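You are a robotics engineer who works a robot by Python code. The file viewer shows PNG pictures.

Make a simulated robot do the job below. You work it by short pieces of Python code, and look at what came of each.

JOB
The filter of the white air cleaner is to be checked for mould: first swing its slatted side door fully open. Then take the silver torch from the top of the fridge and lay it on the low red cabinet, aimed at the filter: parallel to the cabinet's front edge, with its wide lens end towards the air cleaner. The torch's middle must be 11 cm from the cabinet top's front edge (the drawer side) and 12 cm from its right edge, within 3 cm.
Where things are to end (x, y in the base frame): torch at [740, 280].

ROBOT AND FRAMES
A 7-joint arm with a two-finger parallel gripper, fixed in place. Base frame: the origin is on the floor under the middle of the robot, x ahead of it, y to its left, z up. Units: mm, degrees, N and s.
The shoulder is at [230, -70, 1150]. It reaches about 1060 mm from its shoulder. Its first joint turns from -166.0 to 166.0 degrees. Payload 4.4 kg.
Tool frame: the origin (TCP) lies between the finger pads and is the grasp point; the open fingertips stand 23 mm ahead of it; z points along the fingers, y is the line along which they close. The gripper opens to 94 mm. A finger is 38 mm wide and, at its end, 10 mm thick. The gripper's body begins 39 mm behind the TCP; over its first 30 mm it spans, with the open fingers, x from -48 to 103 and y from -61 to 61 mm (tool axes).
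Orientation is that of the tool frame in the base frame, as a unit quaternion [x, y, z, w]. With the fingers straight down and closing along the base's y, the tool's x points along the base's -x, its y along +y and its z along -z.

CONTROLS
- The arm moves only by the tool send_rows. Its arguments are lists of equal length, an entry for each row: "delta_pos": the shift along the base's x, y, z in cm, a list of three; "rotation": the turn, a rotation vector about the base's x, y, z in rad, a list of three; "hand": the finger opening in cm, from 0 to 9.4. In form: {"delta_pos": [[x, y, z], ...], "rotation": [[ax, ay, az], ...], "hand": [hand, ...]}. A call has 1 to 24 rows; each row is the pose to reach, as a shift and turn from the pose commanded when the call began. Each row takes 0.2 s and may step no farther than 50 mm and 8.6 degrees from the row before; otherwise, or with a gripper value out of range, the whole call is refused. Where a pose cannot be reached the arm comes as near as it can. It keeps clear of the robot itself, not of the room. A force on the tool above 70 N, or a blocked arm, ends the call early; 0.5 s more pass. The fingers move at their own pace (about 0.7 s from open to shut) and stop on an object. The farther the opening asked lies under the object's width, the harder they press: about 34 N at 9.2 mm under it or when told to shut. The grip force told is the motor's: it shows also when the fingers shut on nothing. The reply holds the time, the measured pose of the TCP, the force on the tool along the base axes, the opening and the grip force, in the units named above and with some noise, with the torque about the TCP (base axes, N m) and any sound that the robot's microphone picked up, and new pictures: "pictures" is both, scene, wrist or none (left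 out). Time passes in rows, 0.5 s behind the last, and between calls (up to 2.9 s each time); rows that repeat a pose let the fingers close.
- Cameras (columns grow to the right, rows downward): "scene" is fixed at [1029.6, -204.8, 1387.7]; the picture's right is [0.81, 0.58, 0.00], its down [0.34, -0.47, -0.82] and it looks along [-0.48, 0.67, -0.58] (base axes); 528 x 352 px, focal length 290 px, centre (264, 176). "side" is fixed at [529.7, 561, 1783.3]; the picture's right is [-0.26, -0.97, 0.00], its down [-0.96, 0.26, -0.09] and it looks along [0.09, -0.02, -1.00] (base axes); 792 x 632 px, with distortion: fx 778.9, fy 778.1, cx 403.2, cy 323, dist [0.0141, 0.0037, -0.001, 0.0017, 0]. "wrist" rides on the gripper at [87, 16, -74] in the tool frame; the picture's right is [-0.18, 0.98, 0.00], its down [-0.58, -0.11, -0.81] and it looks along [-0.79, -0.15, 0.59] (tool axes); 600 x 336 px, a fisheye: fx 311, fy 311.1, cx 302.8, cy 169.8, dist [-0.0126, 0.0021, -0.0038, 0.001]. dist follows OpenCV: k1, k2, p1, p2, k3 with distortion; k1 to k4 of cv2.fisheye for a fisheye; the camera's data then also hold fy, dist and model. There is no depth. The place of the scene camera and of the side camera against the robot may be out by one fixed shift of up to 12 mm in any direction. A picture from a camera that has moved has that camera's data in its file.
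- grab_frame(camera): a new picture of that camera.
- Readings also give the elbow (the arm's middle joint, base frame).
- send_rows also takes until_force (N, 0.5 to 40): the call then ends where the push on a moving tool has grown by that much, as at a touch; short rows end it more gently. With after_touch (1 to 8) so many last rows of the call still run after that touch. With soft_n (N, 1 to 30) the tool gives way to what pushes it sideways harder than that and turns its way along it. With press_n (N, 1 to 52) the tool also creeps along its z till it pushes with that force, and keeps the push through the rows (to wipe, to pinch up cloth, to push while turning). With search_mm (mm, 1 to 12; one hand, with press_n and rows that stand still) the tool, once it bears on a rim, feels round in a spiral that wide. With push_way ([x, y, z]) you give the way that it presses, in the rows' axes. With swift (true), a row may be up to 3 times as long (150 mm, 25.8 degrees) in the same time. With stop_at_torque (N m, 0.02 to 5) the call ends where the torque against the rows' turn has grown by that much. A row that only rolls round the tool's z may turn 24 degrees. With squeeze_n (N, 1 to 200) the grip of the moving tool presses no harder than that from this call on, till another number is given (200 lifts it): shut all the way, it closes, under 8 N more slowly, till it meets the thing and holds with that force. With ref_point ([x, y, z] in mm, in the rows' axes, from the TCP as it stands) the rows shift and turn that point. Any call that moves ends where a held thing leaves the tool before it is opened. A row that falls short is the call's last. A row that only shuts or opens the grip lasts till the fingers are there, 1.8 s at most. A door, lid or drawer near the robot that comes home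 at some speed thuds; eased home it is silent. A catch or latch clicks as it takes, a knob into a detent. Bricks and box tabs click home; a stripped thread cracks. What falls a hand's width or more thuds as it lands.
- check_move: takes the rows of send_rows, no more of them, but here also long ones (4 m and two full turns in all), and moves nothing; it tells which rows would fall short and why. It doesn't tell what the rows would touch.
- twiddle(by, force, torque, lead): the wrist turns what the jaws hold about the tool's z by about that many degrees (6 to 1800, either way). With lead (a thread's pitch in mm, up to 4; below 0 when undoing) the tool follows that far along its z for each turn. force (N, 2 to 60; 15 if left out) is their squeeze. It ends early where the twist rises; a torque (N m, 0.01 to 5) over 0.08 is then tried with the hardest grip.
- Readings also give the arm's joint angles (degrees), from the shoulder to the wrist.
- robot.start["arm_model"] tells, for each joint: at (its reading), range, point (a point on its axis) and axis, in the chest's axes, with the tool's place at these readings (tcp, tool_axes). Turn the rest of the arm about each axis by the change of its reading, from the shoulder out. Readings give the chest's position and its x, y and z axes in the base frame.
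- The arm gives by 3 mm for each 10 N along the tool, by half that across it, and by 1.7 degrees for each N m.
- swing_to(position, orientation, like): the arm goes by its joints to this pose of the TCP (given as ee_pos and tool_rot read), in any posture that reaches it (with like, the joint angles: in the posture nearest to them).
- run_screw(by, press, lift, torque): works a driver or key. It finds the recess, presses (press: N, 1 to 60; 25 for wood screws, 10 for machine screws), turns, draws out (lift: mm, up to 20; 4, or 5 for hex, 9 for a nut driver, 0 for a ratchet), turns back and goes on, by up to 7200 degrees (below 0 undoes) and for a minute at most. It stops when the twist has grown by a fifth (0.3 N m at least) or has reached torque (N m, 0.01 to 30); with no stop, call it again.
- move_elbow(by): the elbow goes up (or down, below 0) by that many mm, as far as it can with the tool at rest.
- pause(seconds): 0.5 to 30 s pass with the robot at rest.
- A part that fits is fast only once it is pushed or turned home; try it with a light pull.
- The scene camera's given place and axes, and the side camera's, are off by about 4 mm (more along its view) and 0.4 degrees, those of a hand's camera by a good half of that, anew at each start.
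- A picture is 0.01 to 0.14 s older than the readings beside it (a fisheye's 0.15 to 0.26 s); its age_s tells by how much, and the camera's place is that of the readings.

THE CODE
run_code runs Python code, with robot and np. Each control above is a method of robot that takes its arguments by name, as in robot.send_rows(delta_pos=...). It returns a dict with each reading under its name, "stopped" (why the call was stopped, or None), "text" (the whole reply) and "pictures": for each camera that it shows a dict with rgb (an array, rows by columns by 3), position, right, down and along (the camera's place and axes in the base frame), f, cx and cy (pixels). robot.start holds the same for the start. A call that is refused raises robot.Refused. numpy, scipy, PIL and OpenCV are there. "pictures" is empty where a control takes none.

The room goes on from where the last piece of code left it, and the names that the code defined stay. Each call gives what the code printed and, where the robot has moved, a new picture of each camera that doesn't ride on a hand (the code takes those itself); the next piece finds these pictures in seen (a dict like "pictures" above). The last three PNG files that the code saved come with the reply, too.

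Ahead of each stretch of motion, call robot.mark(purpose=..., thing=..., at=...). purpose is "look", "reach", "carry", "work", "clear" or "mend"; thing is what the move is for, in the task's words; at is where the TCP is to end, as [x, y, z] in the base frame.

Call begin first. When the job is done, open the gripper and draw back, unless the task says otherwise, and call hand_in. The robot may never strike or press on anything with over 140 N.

Request:
begin()

```text
The code runs in /workdir/runs/start0.
clock: 0.0
ee_pos: [501.0, 230.3, 1178.4]
tool_rot: [0.0, 1.0, 0.0, -0.001]
contact_force: [0.0, -0.2, 0.2]
moment: [-0.02, 0.0, 0.01]
grip_width: 93.9
gripper_force: 0.0
joint angles: [-46.9, 4.3, 1.2, 129.6, -0.1, 46.1, 48.1]
elbow: [282.2, -14.0, 1611.5]
chest position: [231.3, -0.0, 1149.9]
chest axes: [[1.0, 0.0004, -0.001], [-0.0004, 1.0, -0.0001], [0.001, 0.0001, 1.0]]
at 0 s; pictures: scene, side
```

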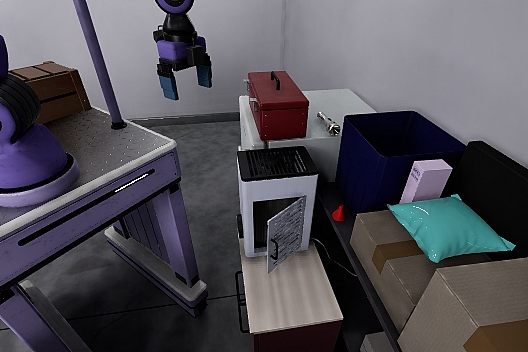

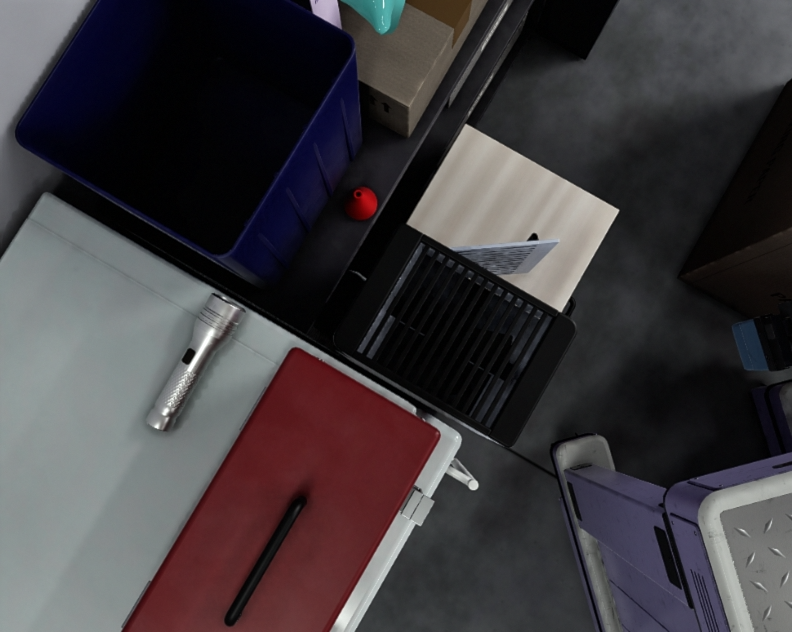

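```python
import numpy as np, cv2
from PIL import Image
print(robot.start.keys())
print(robot.start['text'])
print(robot.start['arm_model'])
for c in ['scene','side','wrist']:
    r=robot.grab_frame(camera=c)
    p=r['pictures'][c]
    print(c,{k:v for k,v in p.items() if k!='rgb'})
    globals()['P_'+c]=p
def save(p,name,box=None,s=1):
    im=Image.fromarray(p['rgb'])
    if box: im=im.crop(box)
    im=im.resize((int(im.width*s),int(im.height*s)),Image.BICUBIC)
    im.save(name)
save(P_scene,'a.png',(200,130,360,352),5)
save(P_side,'b.png',(380,110,640,370),4)
save(P_wrist,'c.png',None,2)
```

```text
dict_keys(['stopped', 'text', 'clock', 'ee_pos', 'tool_rot', 'contact_force', 'moment', 'grip_width', 'gripper_force', 'joint angles', 'elbow', 'chest position', 'chest axes', 'pictures', 'arm_model'])
clock: 0.0
ee_pos: [501.0, 230.3, 1178.4]
tool_rot: [0.0, 1.0, 0.0, -0.001]
contact_force: [0.0, -0.2, 0.2]
moment: [-0.02, 0.0, 0.01]
grip_width: 93.9
gripper_force: 0.0
joint angles: [-46.9, 4.3, 1.2, 129.6, -0.1, 46.1, 48.1]
elbow: [282.2, -14.0, 1611.5]
chest position: [231.3, -0.0, 1149.9]
chest axes: [[1.0, 0.0004, -0.001], [-0.0004, 1.0, -0.0001], [0.001, 0.0001, 1.0]]
{'at': [-46.89, 4.28, 1.19, 129.64, -0.13, 46.08, 48.15], 'range': [[-164.0, 164.0], [-84.0, 118.0], [-147.0, 147.0], [2.0, 147.0], [-164.0, 164.0], [-115.0, 115.0], [-172.0, 172.0]], 'point': [[-1.0, -70.1, -159.5], [-1.2, -70.2, 0.5], [5.8, -62.6, 140.1], [50.0, -13.8, 462.6], [133.1, 78.9, 401.0], [268.4, 229.8, 206.1], [268.5, 229.9, 136.1]], 'axis': [[0.001, 0.0001, -1.0], [-0.7301, 0.6834, -0.0007], [0.0499, 0.0543, 0.9973], [-0.7441, 0.668, 0.0009], [0.4811, 0.5369, -0.693], [-0.7452, 0.6669, -0.0007], [0.0011, 0.0001, -1.0]], 'slides': [False, False, False, False, False, False, False], 'tcp': [268.6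, 229.9, 29.1], 'tool_axes': [[-1.0, -0.0005, -0.0011], [-0.0005, 1.0, 0.0001], [0.0011, 0.0001, -1.0]]}
scene {'position': array([1029.6, -204.8, 1387.7]), 'right': array([0.8136, 0.5814, 0.    ]), 'down': array([ 0.335 , -0.4687, -0.8174]), 'along': array([-0.4752,  0.665 , -0.5761]), 'f': 289.9, 'cx': 264.0, 'cy': 176.0, 'age_s': 0.056}
side {'position': array([ 529.7,  561. , 1783.3]), 'right': array([-0.2588, -0.9659,  0.    ]), 'down': array([-0.9618,  0.2577, -0.0922]), 'along': array([ 0.0891, -0.0239, -0.9957]), 'f': 778.9, 'cx': 403.2, 'cy': 323.0, 'fy': 778.1, 'dist': array([ 0.0141,  0.0037, -0.001 ,  0.0017,  0.    ]), 'model': 'radial', 'age_s': 0.07}
wrist {'position': array([ 414. ,  247.6, 1253. ]), 'right': array([ 0.1832,  0.9831, -0.001 ]), 'down': array([ 0.5821, -0.1077,  0.8059]), 'along': array([ 0.7922, -0.1483, -0.592 ]), 'f': 311.0, 'cx': 302.8, 'cy': 169.8, 'fy': 311.1, 'dist': array([-0.0126,  0.0021, -0.0038,  0.001 ]), 'model': 'fisheye', 'age_s': 0.194}
at 0 s; pictures: a.png, b.png, c.png
```

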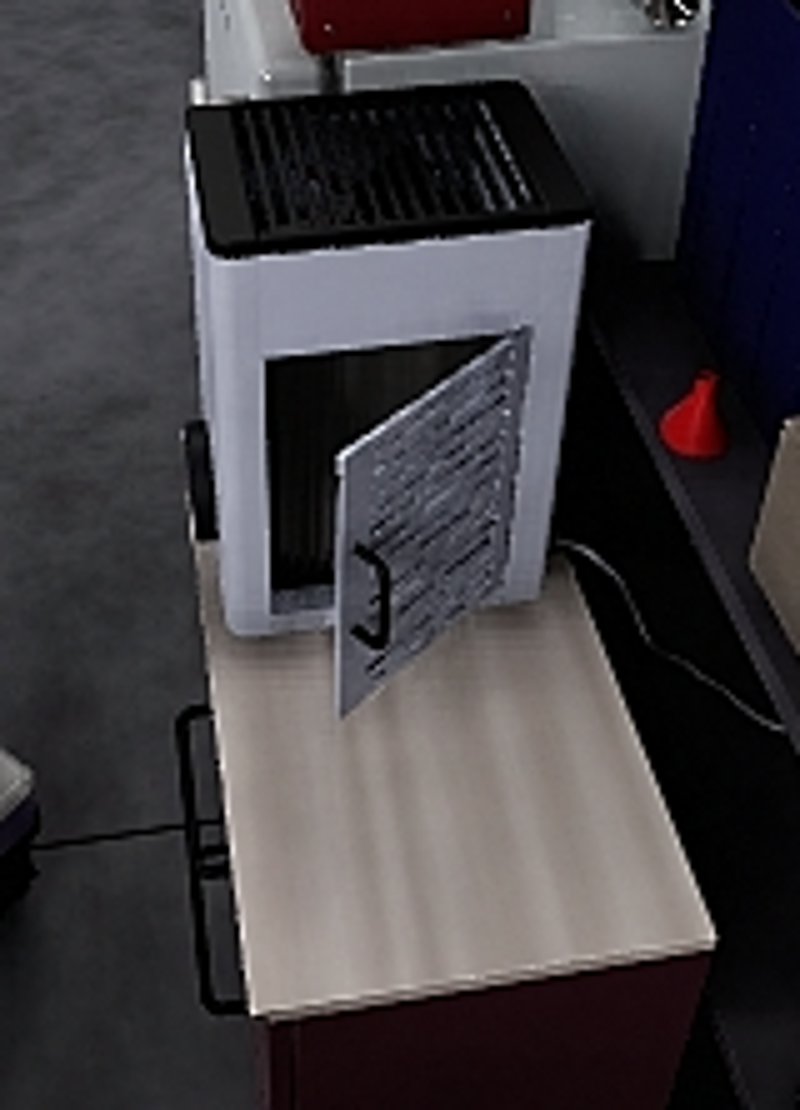

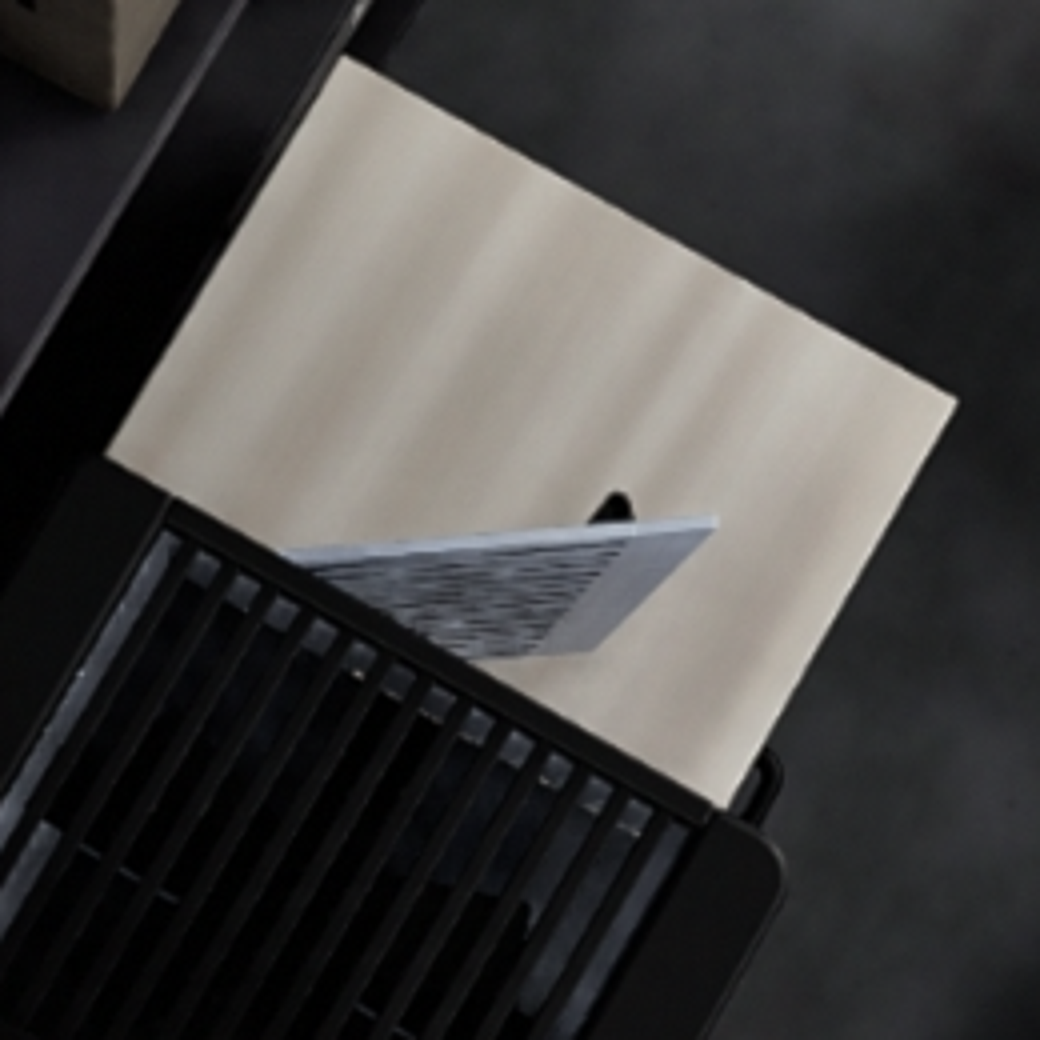

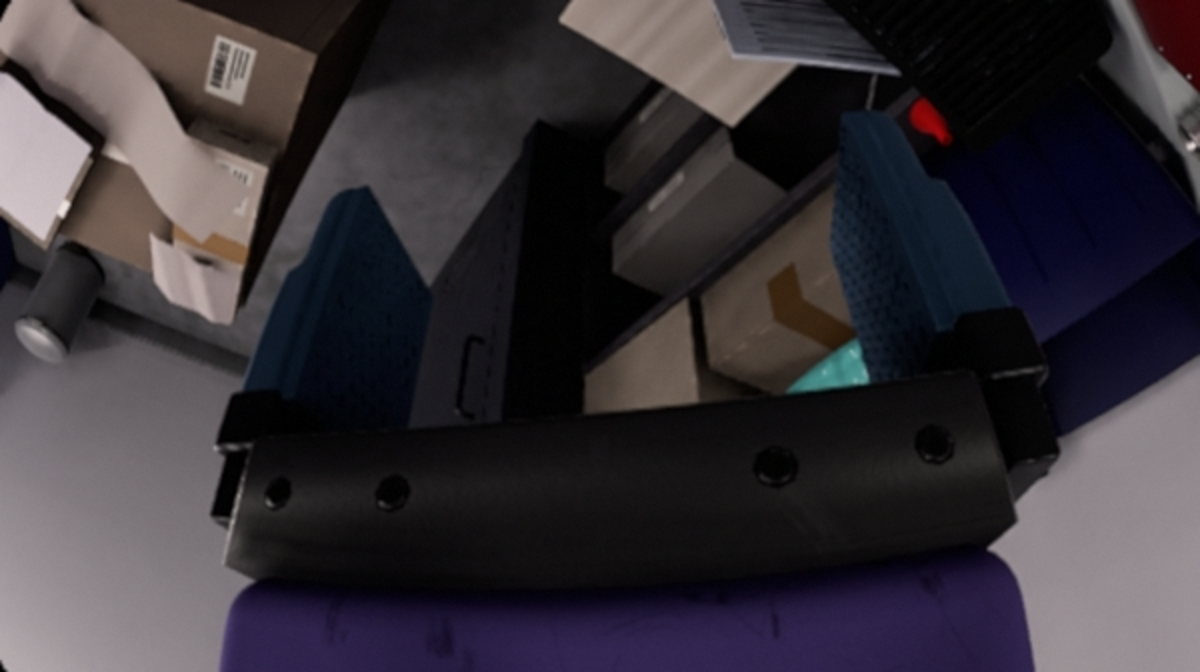

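```python
def ray(p,u,v):
    K=np.array([[p['f'],0,p['cx']],[0,p.get('fy',p['f']),p['cy']],[0,0,1.]])
    pt=np.array([[[u,v]]],float)
    if p.get('model')=='fisheye':
        x,y=cv2.fisheye.undistortPoints(pt,K,np.array(p['dist'],float))[0,0]
    elif 'dist' in p:
        x,y=cv2.undistortPoints(pt,K,np.array(p['dist'],float))[0,0]
    else:
        x,y=(u-p['cx'])/p['f'],(v-p['cy'])/p['f']
    d=x*np.array(p['right'])+y*np.array(p['down'])+np.array(p['along'])
    return np.array(p['position'],float),d/np.linalg.norm(d)
def proj(p,X):
    X=np.atleast_2d(np.array(X,float))-p['position']
    C=np.stack([X@p['right'],X@p['down'],X@p['along']],1)
    K=np.array([[p['f'],0,p['cx']],[0,p.get('fy',p['f']),p['cy']],[0,0,1.]])
    if p.get('model')=='fisheye':
        return cv2.fisheye.projectPoints(C[None],np.zeros(3),np.zeros(3),K,np.array(p['dist'],float))[0][0]
    return cv2.projectPoints(C,np.zeros(3),np.zeros(3),K,np.array(p.get('dist',np.zeros(5)),float))[0][:,0]
def tri(*obs):
    A=np.zeros((3,3));b=np.zeros(3);rs=[]
    for p,u,v in obs:
        o,d=ray(p,u,v);M=np.eye(3)-np.outer(d,d);A+=M;b+=M@o;rs.append((o,M))
    X=np.linalg.solve(A,b)
    return X.round(1),[round(float(np.linalg.norm(M@(X-o))),1) for o,M in rs]
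def onz(p,u,v,z):
    o,d=ray(p,u,v);return (o+d*(z-o[2])/d[2]).round(1)
A=lambda x,y:(P_scene,200+(x+.5)/5-.5,130+(y+.5)/5-.5)
B=lambda x,y:(P_side,380+(x+.5)/4-.5,110+(y+.5)/4-.5)
W=lambda x,y:(P_wrist,(x+.5)/2-.5,(y+.5)/2-.5)
print('cab front right',tri(A(251,1014),B(958,401)),tri(A(251,1014),B(958,401),W(559,19)))
print('cab back right',tri(A(716,939),B(345,54)),tri(A(716,939),B(345,54),W(731,127)))
print('door top free',tri(A(340,457),B(716,521)),tri(A(340,457),B(716,521),W(733,56)))
print('door bot free',tri(A(340,718),B(594,650)))
print('handle top',tri(A(385,562),B(620,497)))
save(P_scene,'a.png',(225,55,385,165),7)
save(P_side,'b.png',(110,260,330,460),5)
save(P_scene,'c.png',None,2.5)
```

```text
cab front right (array([735.9, 131.3, 495.8]), [0.6, 0.6]) (array([735.3, 129.4, 495.7]), [2.5, 1.4, 3.8])
cab back right (array([946.7, 339.2, 495.7]), [0.1, 0.1]) (array([946.6, 337. , 495.2]), [2.1, 2.2, 4.0])
door top free (array([672.4, 313.1, 780.2]), [0.2, 0.2]) (array([672.4, 311. , 779.6]), [2.2, 1.9, 3.7])
door bot free (array([671.4, 314.4, 528.8]), [2.1, 2.1])
handle top (array([700.9, 323. , 698.4]), [0.1, 0.1])
at 0 s; pictures: a.png, b.png, c.png
```

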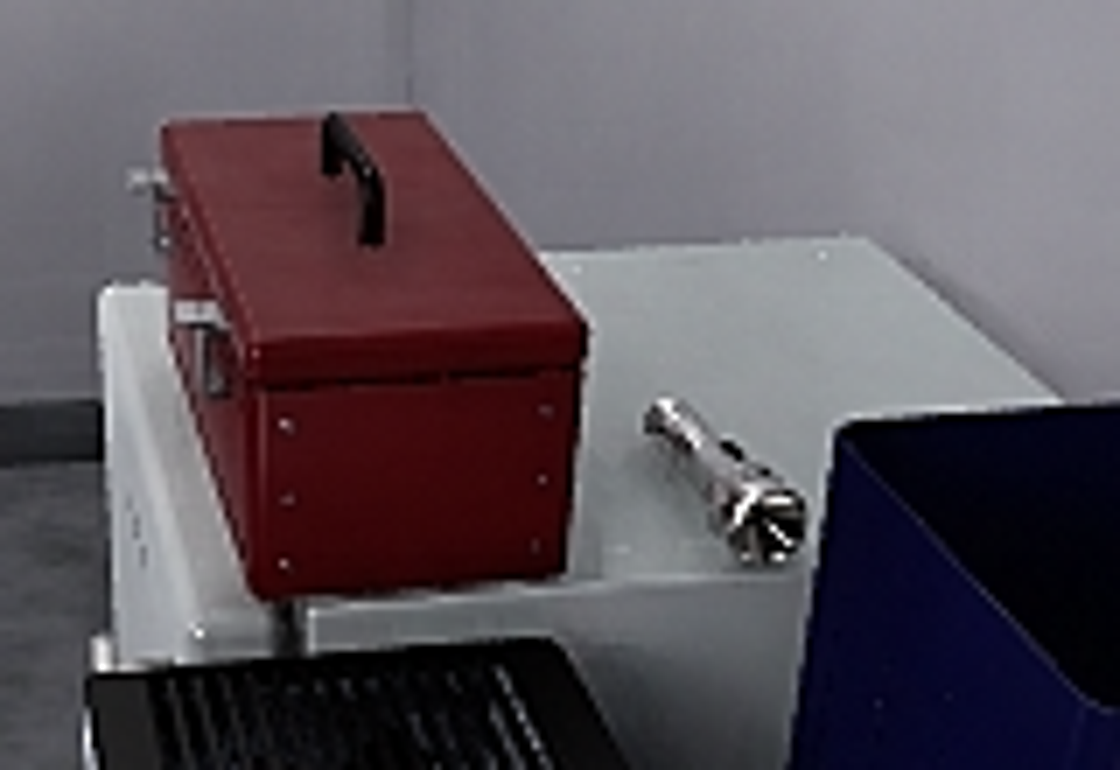

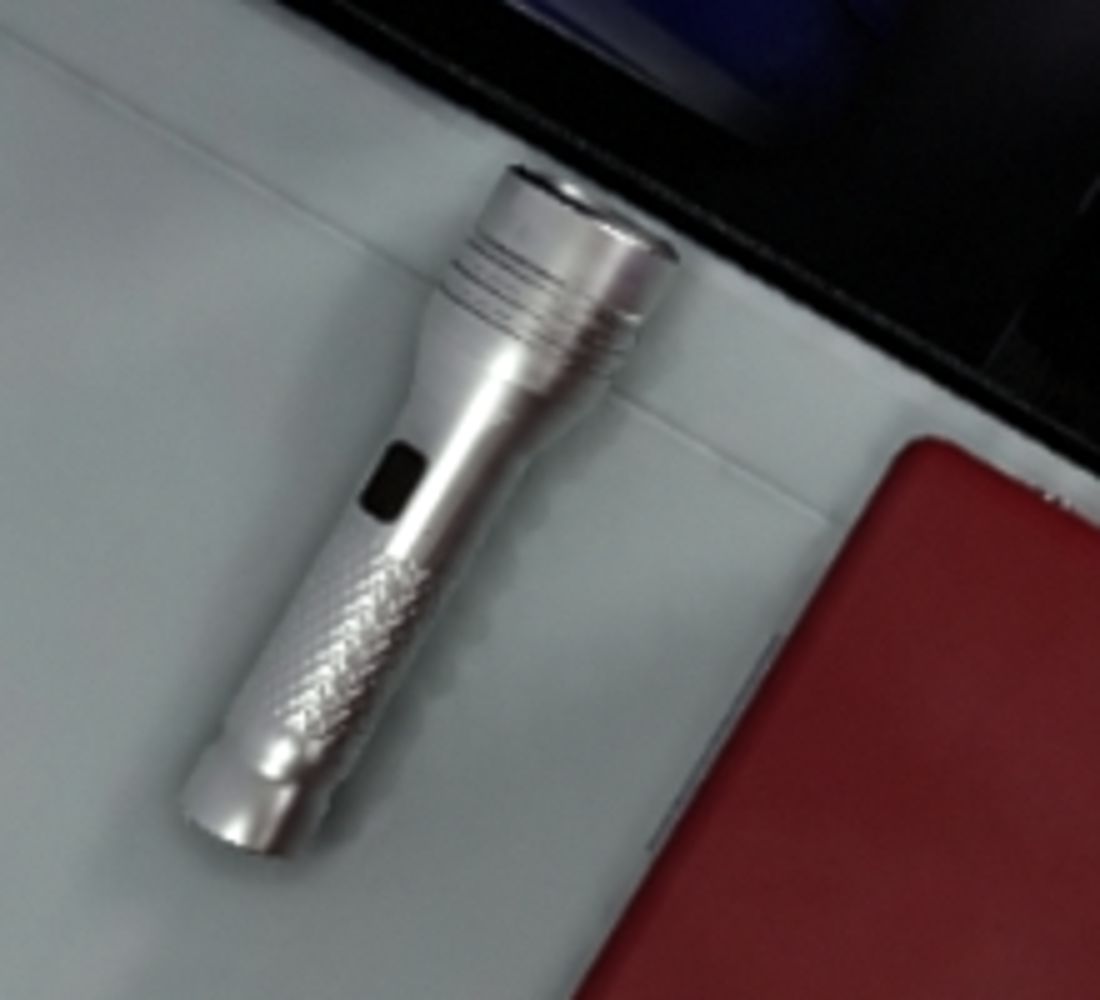

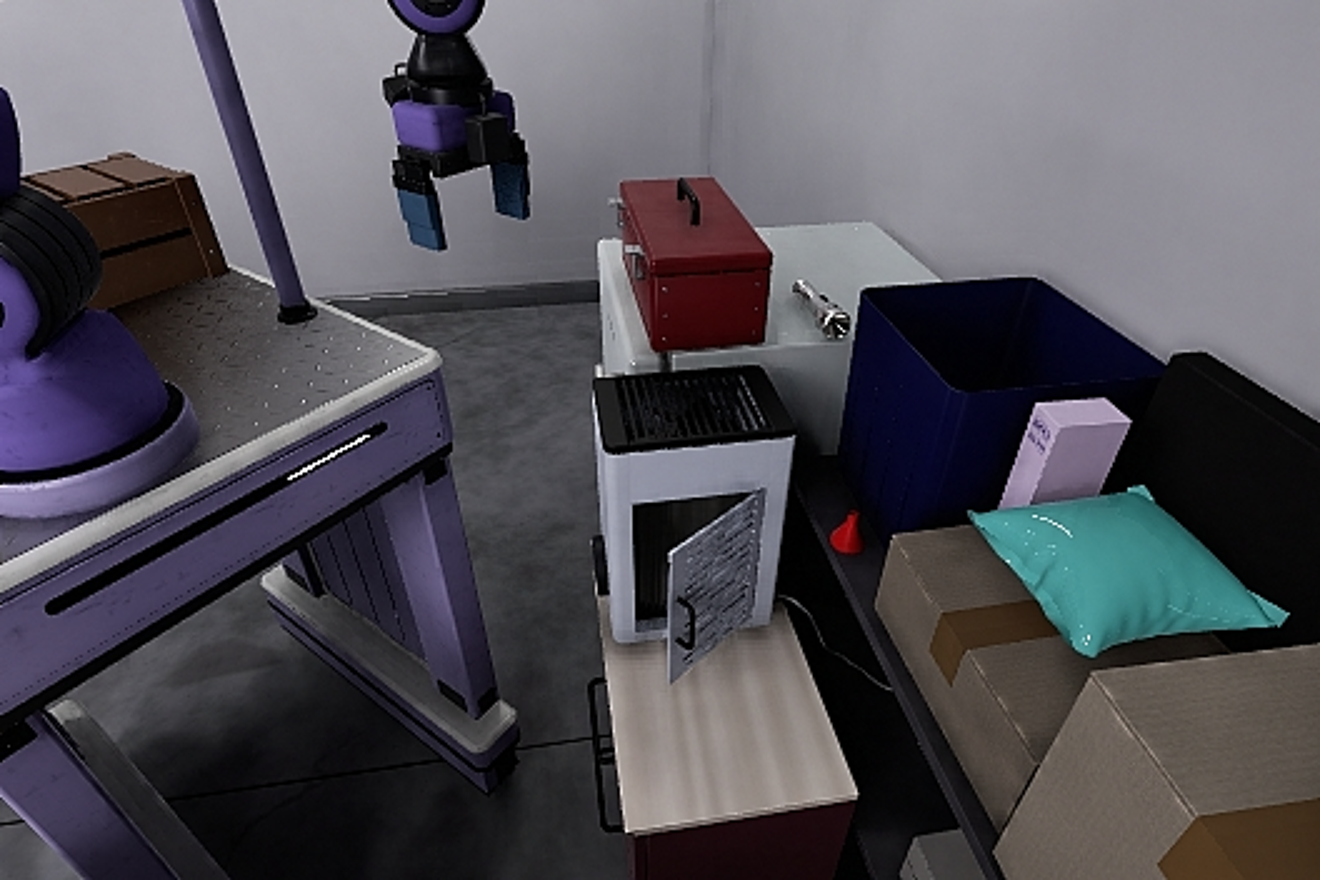

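```python
A2=lambda x,y:(P_scene,225+(x+.5)/7-.5,55+(y+.5)/7-.5)
B2=lambda x,y:(P_side,110+(x+.5)/5-.5,260+(y+.5)/5-.5)
C2=lambda x,y:(P_scene,(x+.5)/2.5-.5,(y+.5)/2.5-.5)
S=lambda x,y:(P_side,x,y)
print('lens',tri(A2(768,528),B2(596,212)))
print('tail',tri(A2(660,416),B2(237,832)))
print('button',tri(A2(731,449),B2(392,480)))
print('toolbox near back top corner',tri(A2(585,320),B2(922,432)))
print('toolbox near front top corner',tri(A2(250,345),S(441,432)))
print('fridge back near corner z', [onz(P_side,47,192,z) for z in (830,850)])
print('fridge front corner',tri(A2(197,632),S(459,434)))
print('bin near-left corner',tri(A2(836,432),S(225,256)))
print('bin corner2',tri(C2(955,390),S(354,40)))
print('cleaner top corners', tri(A(214,249),B(785,860)), tri(A(590,212),B(100,455)), tri(A(186,108),S(511,447)), tri(A(528,82),S(331,345)))
print('hinge top', onz(*A(522,328),780), onz(*A(530,326),780), 'line',onz(*B(290,556),780),onz(*B(716,521),780))
print('opening top left',onz(*A(265,358),780))
print('cleaner base',onz(*A(235,637),496),onz(*A(540,603),496))
print('cab front edge',onz(*B(958,401),496),onz(*B(727,806),496),onz(*A(195,545),496))
print('cab back edge',onz(*B(345,54),496),onz(*B(107,452),496),onz(*A(567,562),496))
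print('funnel',tri(A(706,373),S(358,194)))
print('box corner',tri(C2(893,535),S(409,104)), tri(C2(876,608),S(408,136)))
print('table corner',tri(C2(438,355),S(706,497)))
print('finger', tri(C2(513,218),S(738,346)))
```

```text
lens (array([680.6, 722.8, 917.3]), [0.1, 0.1])
tail (array([565.8, 832.7, 912.7]), [1.8, 1.8])
button (array([632.4, 778. , 928.9]), [0.1, 0.1])
toolbox near back top corner (array([ 601.9,  650.2, 1034. ]), [0.6, 0.6])
toolbox near front top corner (array([ 486.1,  535.1, 1031.6]), [0.2, 0.2])
fridge back near corner z [array([888.2, 924.7, 830. ]), array([880.7, 917. , 850. ])]
fridge front corner (array([469.8, 510.5, 883.7]), [0.6, 0.6])
bin near-left corner (array([715.6, 701.9, 986.9]), [0.4, 0.4])
bin corner2 (array([902.1, 513.8, 989.7]), [2.2, 2.2])
cleaner top corners (array([557. , 342.8, 867.2]), [0.1, 0.1]) (array([727.2, 507.2, 870.8]), [1.3, 1.3]) (array([439.9, 456.3, 873.3]), [0.1, 0.1]) (array([611.8, 629.8, 870.8]), [4.1, 4.1])
hinge top [701.  483.8 780. ] [704.3 488.8 780. ] line [697.2 450.1 780. ] [672.3 313.  780. ]
opening top left [580.7 359.9 780. ]
cleaner base [552.5 348.5 496. ] [726.3 513.4 496. ]
cab front edge [735.4 131.  496. ] [596.1 271.5 496. ] [467.8 402.8 496. ]
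cab back edge [946.7 339.3 496. ] [807.2 481.1 496. ] [723.8 563.3 496. ]
funnel (array([808. , 549.9, 747.9]), [0.1, 0.1])
box corner (array([886.3, 457.9, 815.5]), [0.0, 0.0]) (array([887. , 458.6, 692. ]), [0.5, 0.5])
table corner (array([344.7, 282.7, 956.8]), [2.1, 2.1])
finger (array([ 497.6,  290.1, 1154.9]), [0.8, 0.8])
at 0 s; pictures: none, as the robot has not moved
```

```python
from scipy.spatial.transform import Rotation as Rot, Slerp
from scipy.optimize import least_squares
AM=robot.start['arm_model']; CH=np.array(robot.start['chest position']); CA=np.array(robot.start['chest axes']).T
q0=np.array(AM['at']); PT=np.array(AM['point'])@CA.T+CH; AX=np.array(AM['axis'])@CA.T; AX/=np.linalg.norm(AX,axis=1)[:,None]
T0=CA@np.array(AM['tcp'])+CH; R0=CA@np.array(AM['tool_axes']).T; RG=np.array(AM['range'])
def fk(q):
    R=np.eye(3);t=np.zeros(3);pts=[];axs=[]
    for i in range(7):
        pts.append(R@PT[i]+t);axs.append(R@AX[i])
        Ri=Rot.from_rotvec(AX[i]*np.radians(q[i]-q0[i])).as_matrix()
        t=t+R@(PT[i]-Ri@PT[i]);R=R@Ri
    return R@T0+t,R@R0,np.array(pts),np.array(axs)
print(fk(q0)[0],PT)
for e in [2,5,10,15,20,25,30,40,50,60]:
    q=q0.copy();q[3]=e;p=fk(q)[2];print(e,np.linalg.norm(p[5]-p[1]).round(1))
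save(P_scene,'a.png',(135,0,235,110),9)
save(P_side,'b.png',(692,260,792,460),5)
for z in (23,0,-39,-69,-107,-140,-177):
    print(z,proj(P_scene,np.array([501,230.3,1178.4-z])+[-2,6,0]).round(1))
```

```text
[ 499.83714  230.01035 1178.70841] [[ 230.16854  -70.11635  990.40801]
 [ 230.12858  -70.20043 1150.40822]
 [ 237.26514  -62.58367 1290.00046]
 [ 281.76812  -13.73374 1612.45138]
 [ 364.76944   78.99334 1550.75901]
 [ 499.81418  229.92797 1355.70862]
 [ 499.84414  230.02101 1285.70851]]
2 881.4
5 882.9
10 884.0
15 883.5
20 881.3
25 877.4
30 871.9
40 855.8
50 833.3
60 804.5
23 [[189.2  92.9]]
0 [[187.7  83.1]]
-39 [[185.1  65.5]]
-69 [[182.9  51.1]]
-107 [[179.9  31.7]]
-140 [[177.2  13.6]]
-177 [[173.9  -8. ]]
at 0 s; pictures: a.png, b.png
```

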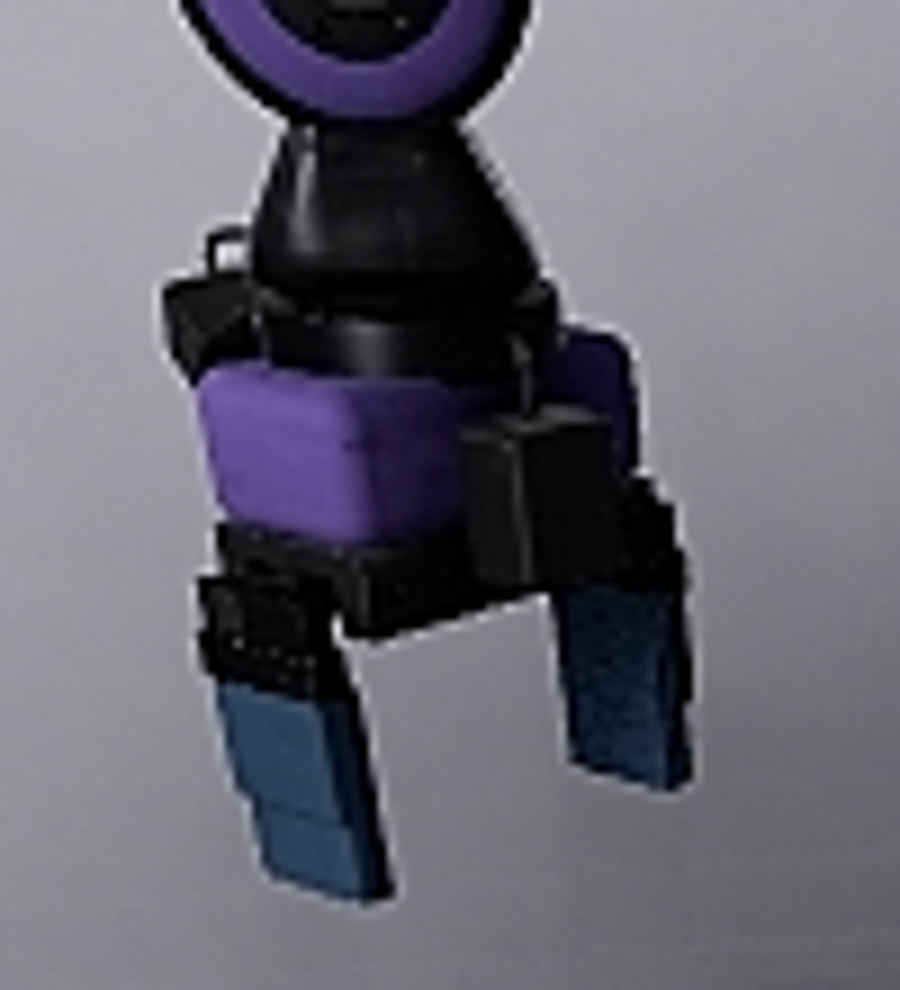

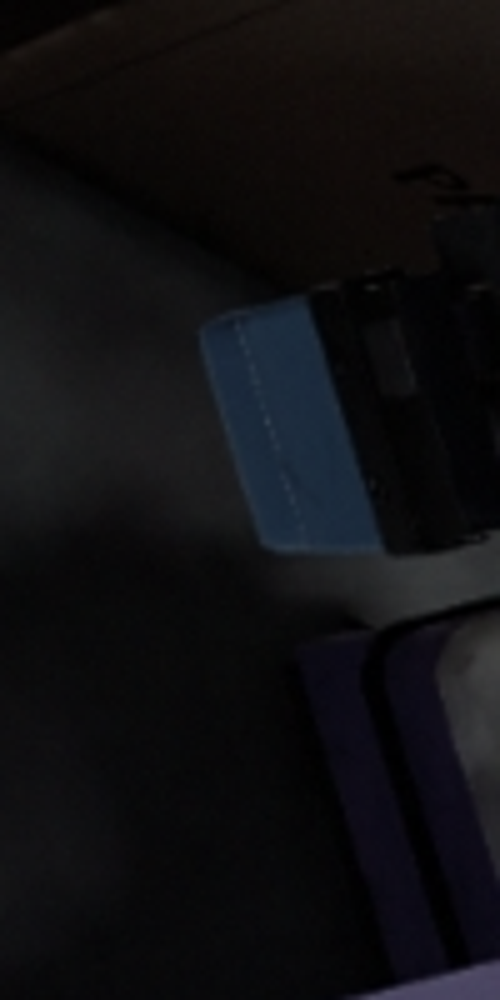

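```python
A3=lambda x,y:(P_scene,135+(x+.5)/9-.5,0+(y+.5)/9-.5)
B3=lambda x,y:(P_side,692+(x+.5)/5-.5,260+(y+.5)/5-.5)
print('side finger tip outer corners',onz(*B3(198,326),1155.4),onz(*B3(263,551),1155.4), 'expected x 520/482, y 287.3')
print('scene far finger',onz(*A3(570,770),1155.4),onz(*A3(672,795),1155.4),onz(*A3(694,785),1155.4))
print(tri(A3(694,785),B3(198,326)))
for P in [(482,277.3,1155.4),(520,277.3,1155.4),(520,287.3,1155.4),(482,173.3,1155.4),(520,173.3,1155.4),(520,183.3,1155.4)]:
    uv=proj(P_scene,P)[0]; print(P,((uv-[135,0]+.5)*9-.5).round(), ((proj(P_side,P)[0]-[692,260]+.5)*5-.5).round())
# average frames for less grain
def avg(c,n=8):
    ps=[robot.grab_frame(camera=c)['pictures'][c] for _ in range(n)]
    p=dict(ps[-1]);p['rgb']=np.mean([x['rgb'] for x in ps],0).astype(np.uint8);return p
def gam(p,g=0.55):
    q=dict(p);q['rgb']=(255*(p['rgb']/255.)**g).astype(np.uint8);return q
ps=avg('scene');pd=avg('side')
save(gam(ps),'a.png',(235,180,325,280),10)
save(gam(pd),'b.png',None,1.5)
save(gam(ps),'c.png',None,2.5)
```

```text
side finger tip outer corners [ 516.   291.1 1155.4] [ 478.6  291.8 1155.4] expected x 520/482, y 287.3
scene far finger [ 473.4  288.6 1155.4] [ 511.5  289.8 1155.4] [ 510.5  299.3 1155.4]
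(array([ 516.5,  292.8, 1158.4]), [0.6, 0.6])
(482, 277.3, 1155.4) [562. 787.] [344. 507.]
(520, 277.3, 1155.4) [662. 813.] [273. 280.]
(520, 287.3, 1155.4) [688. 803.] [213. 296.]
(482, 173.3, 1155.4) [253. 898.] [970. 340.]
(520, 173.3, 1155.4) [355. 931.] [895. 113.]
(520, 183.3, 1155.4) [387. 918.] [835. 129.]
at 0 s; pictures: a.png, b.png, c.png
```

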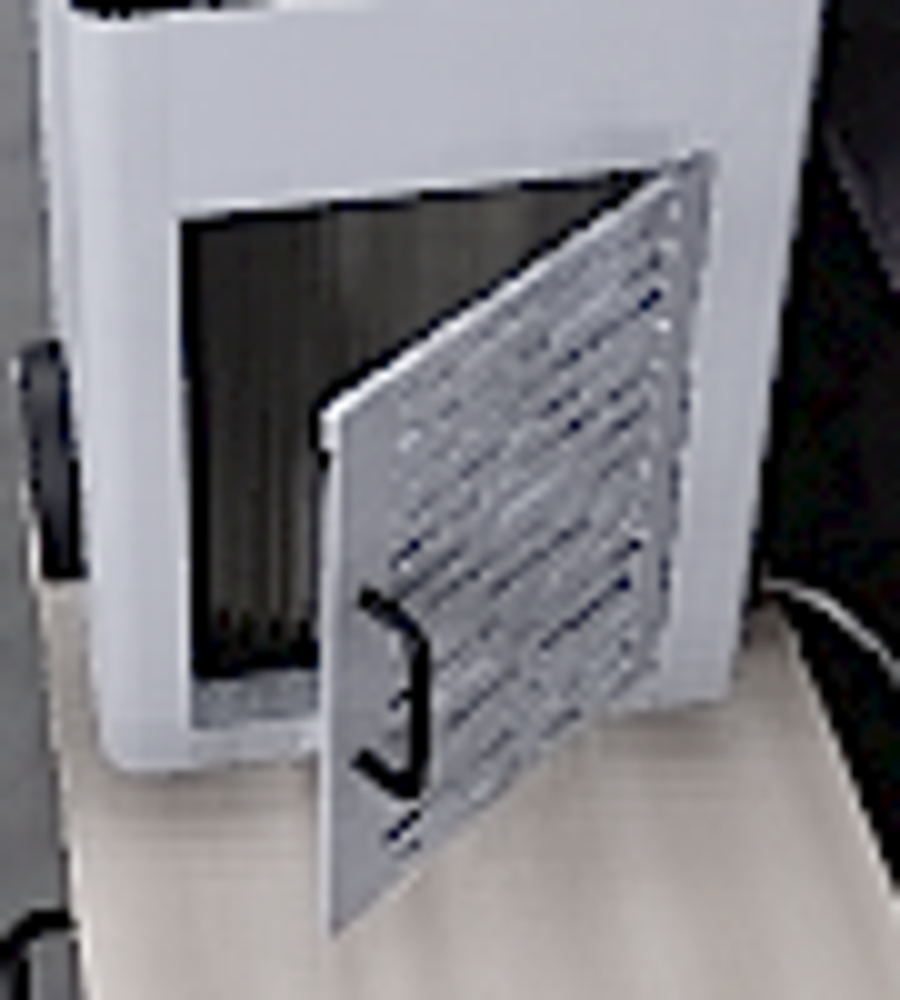

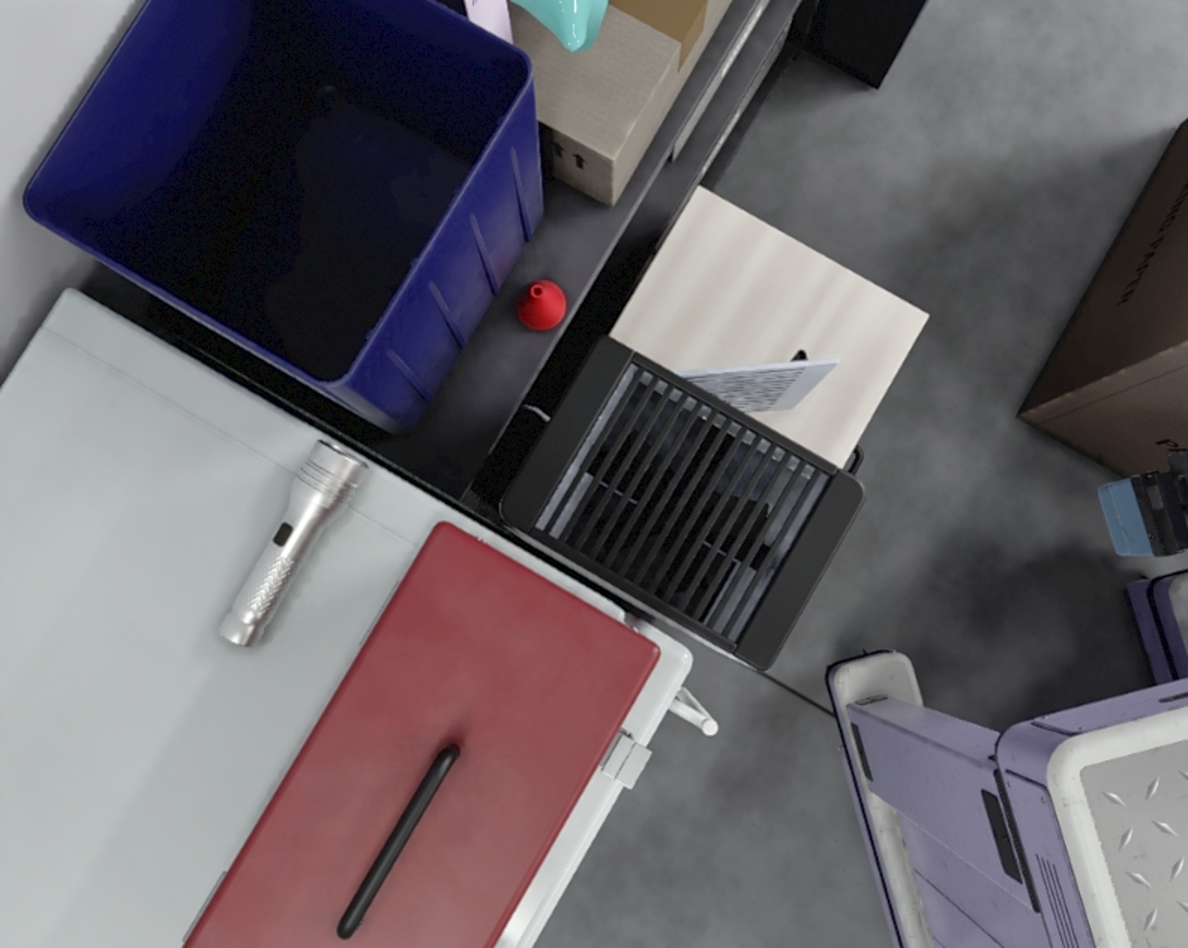

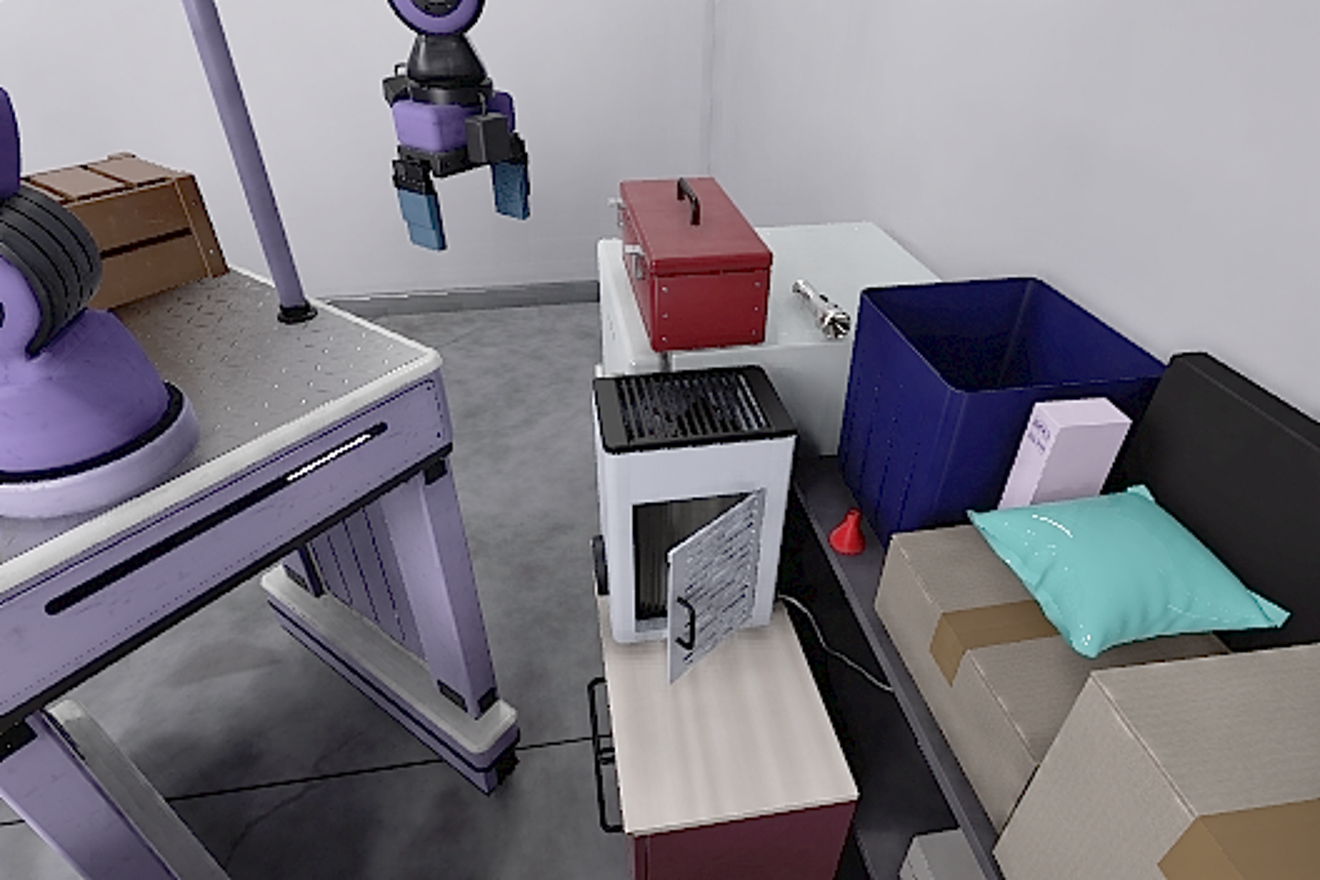

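```python
SH=np.array([3.5,-5.5,-3.])
dirv=lambda a:np.array([np.cos(np.radians(a)),np.sin(np.radians(a)),0.])
U=dirv(134.7);N=dirv(44.7);Z=np.array([0,0,1.])
C0=np.array([735.5,131,0])+SH*[1,1,0]
def un(P): P=np.array(P,float)-C0; return np.stack([P@U,P@N,P@Z],-1)
def down(yaw):
    x=dirv(yaw);z=-Z;return np.stack([x,np.cross(z,x),z],1)
def lean(R,toward,ang):
    return Rot.from_rotvec(np.cross(Z,dirv(toward))*np.radians(ang)).as_matrix()@R
cmd={'p':np.array(robot.start['ee_pos'],float),'R':Rot.from_quat(robot.start['tool_rot']).as_matrix()}
def rows(ps,Rs,hs):
    if np.isscalar(hs): hs=[hs]*len(ps)
    return dict(delta_pos=[((np.array(p)-cmd['p'])/10).tolist() for p in ps],rotation=[Rot.from_matrix(R@cmd['R'].T).as_rotvec().tolist() for R in Rs],hand=[float(h)/10 for h in hs])
def steps(ps,Rs):
    P=[cmd['p']]+list(ps);Q=[cmd['R']]+list(Rs)
    return max(np.linalg.norm(P[i+1]-P[i]) for i in range(len(ps))),max(np.degrees(Rot.from_matrix(Q[i+1]@Q[i].T).magnitude()) for i in range(len(ps)))
def go(ps,Rs,hs,**k):
    global last
    r=robot.send_rows(**rows(ps,Rs,hs),**k);last=r
    if r['stopped']:
        cmd['p']=np.array(r['ee_pos'],float);cmd['R']=Rot.from_quat(r['tool_rot']).as_matrix()
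    else:
        cmd['p']=np.array(ps[-1],float);cmd['R']=Rs[-1]
    print(r['text']);return r
def bez(cp,n=400):
    from math import comb
    cp=np.array(cp,float);k=len(cp)-1;t=np.linspace(0,1,n)[:,None]
    return sum(comb(k,i)*t**i*(1-t)**(k-i)*cp[i] for i in range(k+1))
def ease(n,a=0.25,b=0.25):
    t=np.linspace(0,1,2001);v=np.minimum(1,np.minimum(t/max(a,1e-6),(1-t)/max(b,1e-6)))+0.03
    s=np.cumsum(v);s=(s-s[0])/(s[-1]-s[0]);return np.interp(np.arange(1,n+1)/n,t,s)
def along(curve,s):
    L=np.r_[0,np.cumsum(np.linalg.norm(np.diff(curve,axis=0),axis=1))]
    return np.stack([np.interp(np.array(s)*L[-1],L,curve[:,i]) for i in range(3)],1)
def slerp(Ra,Rb,s): return list(Slerp([0,1],Rot.from_matrix([Ra,Rb]))(np.clip(s,0,1)).as_matrix())
H=np.array([707,479.,0]); Rd=lean(down(227),315,20)
def door_tcp(a,gap=0,R=None,r=156,z=772):
    R=Rd if R is None else R
    d=dirv(224.7+a);o=dirv(224.7+a+90)
    F=np.array([[x,y,zz] for x in(-19,19) for y in(-11,11) for zz in np.arange(-20,23.1,1)])@R.T
    F=F[F[:,2]+z<777]
    k=np.argmax(F@o)
    w=np.exp((F@o-F[k]@o)/3);c=(w@F)/w.sum()
    return H+d*(r-c@d)-o*(2+gap+F[k]@o)+Z*z
for a in (35,50,70,90,100,110,120): print(a,door_tcp(a).round(1),un(door_tcp(a)).round())
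pre=door_tcp(35,12); print(pre,un(pre))
above=pre-Rd[:,2]*55
cv=bez([cmd['p'],cmd['p']+[110,15,-50],above-Rd[:,2]*150,above])
s=ease(14);ps1=along(cv,s);Rs1=slerp(cmd['R'],Rd,s/0.85);hs1=94*(1-np.clip(s/0.6,0,1))
print(steps(ps1,Rs1));
def boxpts(x0,x1,y0,y1,z0,z1,d=8):
    g=[np.linspace(a,b,max(2,int((b-a)/d)+1)) for a,b in((x0,x1),(y0,y1),(z0,z1))]
    return np.stack(np.meshgrid(*g),-1).reshape(-1,3)
def handpts(w):
    return np.vstack([boxpts(-19,19,w/2,w/2+11,-20,23),boxpts(-19,19,-w/2-11,-w/2,-20,23),boxpts(-21,21,w/2,w/2+15,-45,-20),boxpts(-21,21,-w/2-15,-w/2,-45,-20),boxpts(-30,30,-58,58,-95,-39),boxpts(-48,-30,-18,18,-92,-50),boxpts(30,105,-8,40,-105,-55),boxpts(-33,33,-33,33,-140,-95)])
def sd(P,b):
    q=un(P);lo=np.array(b[0]);hi=np.array(b[1]);d=np.maximum(lo-q,q-hi)
    return np.linalg.norm(np.maximum(d,0),axis=-1)+np.minimum(d.max(-1),0)
OB={'cleaner':([272,12,493],[450,264,870]),'toolbox':([459,102,890],[850,273,1032]),'tbhandle':([560,180,1030],[720,200,1070]),'bin':([148,381,690],[426,720,987]),'box':([-200,335,690],[127,650,815]),'pillow':([-150,370,815],[110,650,900]),'fridge':([448,70,0],[950,610,892]),'cab':([0,0,0],[445,296,493]),'shelf':([-600,300,670],[440,720,692])}
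def clear(p,R,w,names=None):
    P=handpts(w)@R.T+p
    return {k:round(float(sd(P,b).min())) for k,b in OB.items() if names is None or k in names}
for p,R,h in zip(ps1,Rs1,hs1): print(p.round(),clear(p,R,h,['cleaner']))
print(clear(pre,Rd,0))
for a in (90,100,110,120): print(a,clear(door_tcp(a),Rd,0))
print(robot.check_move(**rows(ps1,Rs1,hs1))['text'])
```

```text
35 [654.1 319.6 772. ] [198.  76. 772.]
50 [695.3 316.1 772. ] [166. 103. 772.]
70 [749.7 327.3 772. ] [136. 150. 772.]
90 [802.  352.5 772. ] [117. 204. 772.]
100 [824.4 367.  772. ] [112. 231. 772.]
110 [842.1 386.6 772. ] [113. 257. 772.]
120 [853.7 410.4 772. ] [122. 282. 772.]
[642.29677852 321.72664564 772.        ] [207.49833021  69.28818415 772.        ]
(np.float64(39.89766316722579), np.float64(5.6414214317961635))
[ 507.  231. 1176.] {'cleaner': 287}
[ 522.  233. 1167.] {'cleaner': 278}
[ 546.  237. 1151.] {'cleaner': 263}
[ 574.  243. 1125.] {'cleaner': 239}
[ 599.  249. 1094.] {'cleaner': 212}
[ 620.  256. 1061.] {'cleaner': 184}
[ 637.  263. 1026.] {'cleaner': 157}
[650. 271. 989.] {'cleaner': 132}
[659. 279. 951.] {'cleaner': 108}
[664. 287. 912.] {'cleaner': 89}
[664. 296. 875.] {'cleaner': 79}
[660. 303. 847.] {'cleaner': 59}
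[657. 307. 830.] {'cleaner': 46}
[656. 308. 824.] {'cleaner': 42}
{'cleaner': 22, 'toolbox': 218, 'tbhandle': 371, 'bin': 263, 'box': 222, 'pillow': 257, 'fridge': 198, 'cab': 253, 'shelf': 218}
90 {'cleaner': 113, 'toolbox': 306, 'tbhandle': 446, 'bin': 132, 'box': 82, 'pillow': 117, 'fridge': 289, 'cab': 253, 'shelf': 94}
100 {'cleaner': 118, 'toolbox': 311, 'tbhandle': 452, 'bin': 109, 'box': 56, 'pillow': 91, 'fridge': 294, 'cab': 253, 'shelf': 74}
110 {'cleaner': 117, 'toolbox': 310, 'tbhandle': 452, 'bin': 84, 'box': 29, 'pillow': 64, 'fridge': 293, 'cab': 253, 'shelf': 60}
120 {'cleaner': 110, 'toolbox': 302, 'tbhandle': 446, 'bin': 57, 'box': 4, 'pillow': 39, 'fridge': 284, 'cab': 253, 'shelf': 55}
every row is in reach
at 0 s; pictures: scene, side
```

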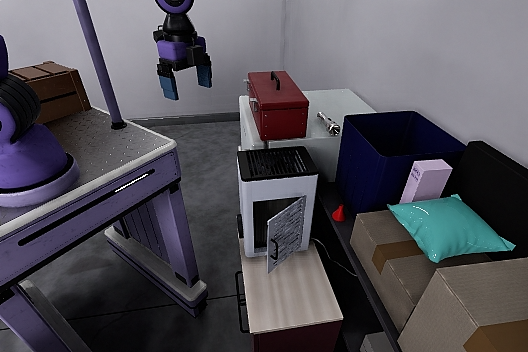

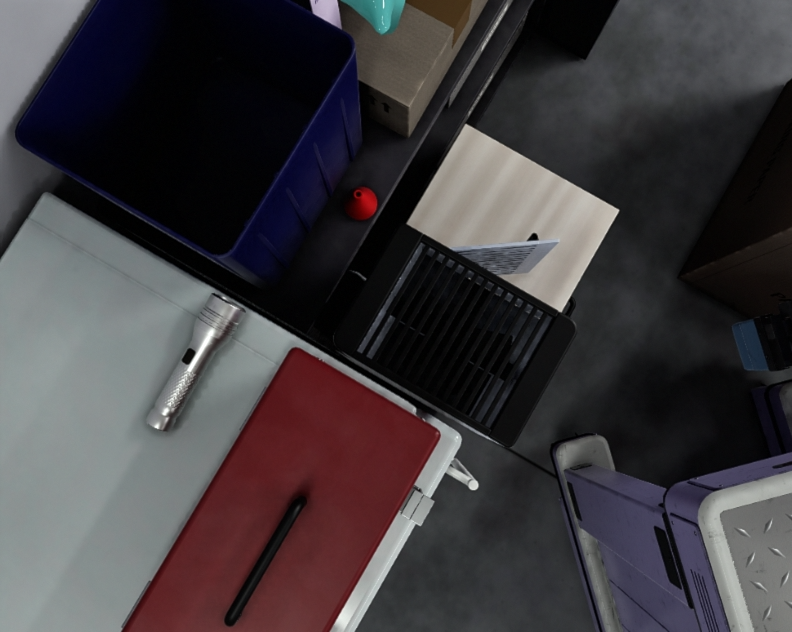

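```python
print('pole',onz(*C2(297,315),957))
robot.mark(purpose='reach',thing='slatted side door of the air cleaner',at=pre.round().tolist())
r=go(ps1,Rs1,hs1)
pw=robot.grab_frame(camera='wrist')['pictures']['wrist'];ps=avg('scene',4);pd=avg('side',4)
snap1=(r,pw,ps,pd)
save(gam(pw,.7),'a.png',None,2);save(gam(ps,.7),'b.png',None,2.5);save(gam(pd,.7),'c.png',(380,80,792,480),2.5)
```

```text
pole [ 95.7 246.  957. ]
clock: 4.0
ee_pos: [655.0, 310.1, 823.5]
tool_rot: [-0.391, 0.904, 0.163, -0.063]
contact_force: [1.4, -0.6, -0.3]
moment: [-0.01, 0.0, 0.02]
grip_width: 0.0
gripper_force: 26.4
joint angles: [-21.0, 58.4, 19.0, 106.5, 9.7, 21.2, -24.1]
elbow: [611.7, 95.3, 1362.9]
joints allow a turn about the tool's z of: [240.0, -210.0]
chest position: [231.8, 0.2, 1149.8]
chest axes: [[1.0, 0.0, -0.0014], [0.0, 1.0, -0.0003], [0.0014, 0.0003, 1.0]]
at 4 s; pictures: scene, side, a.png, b.png, c.png
```

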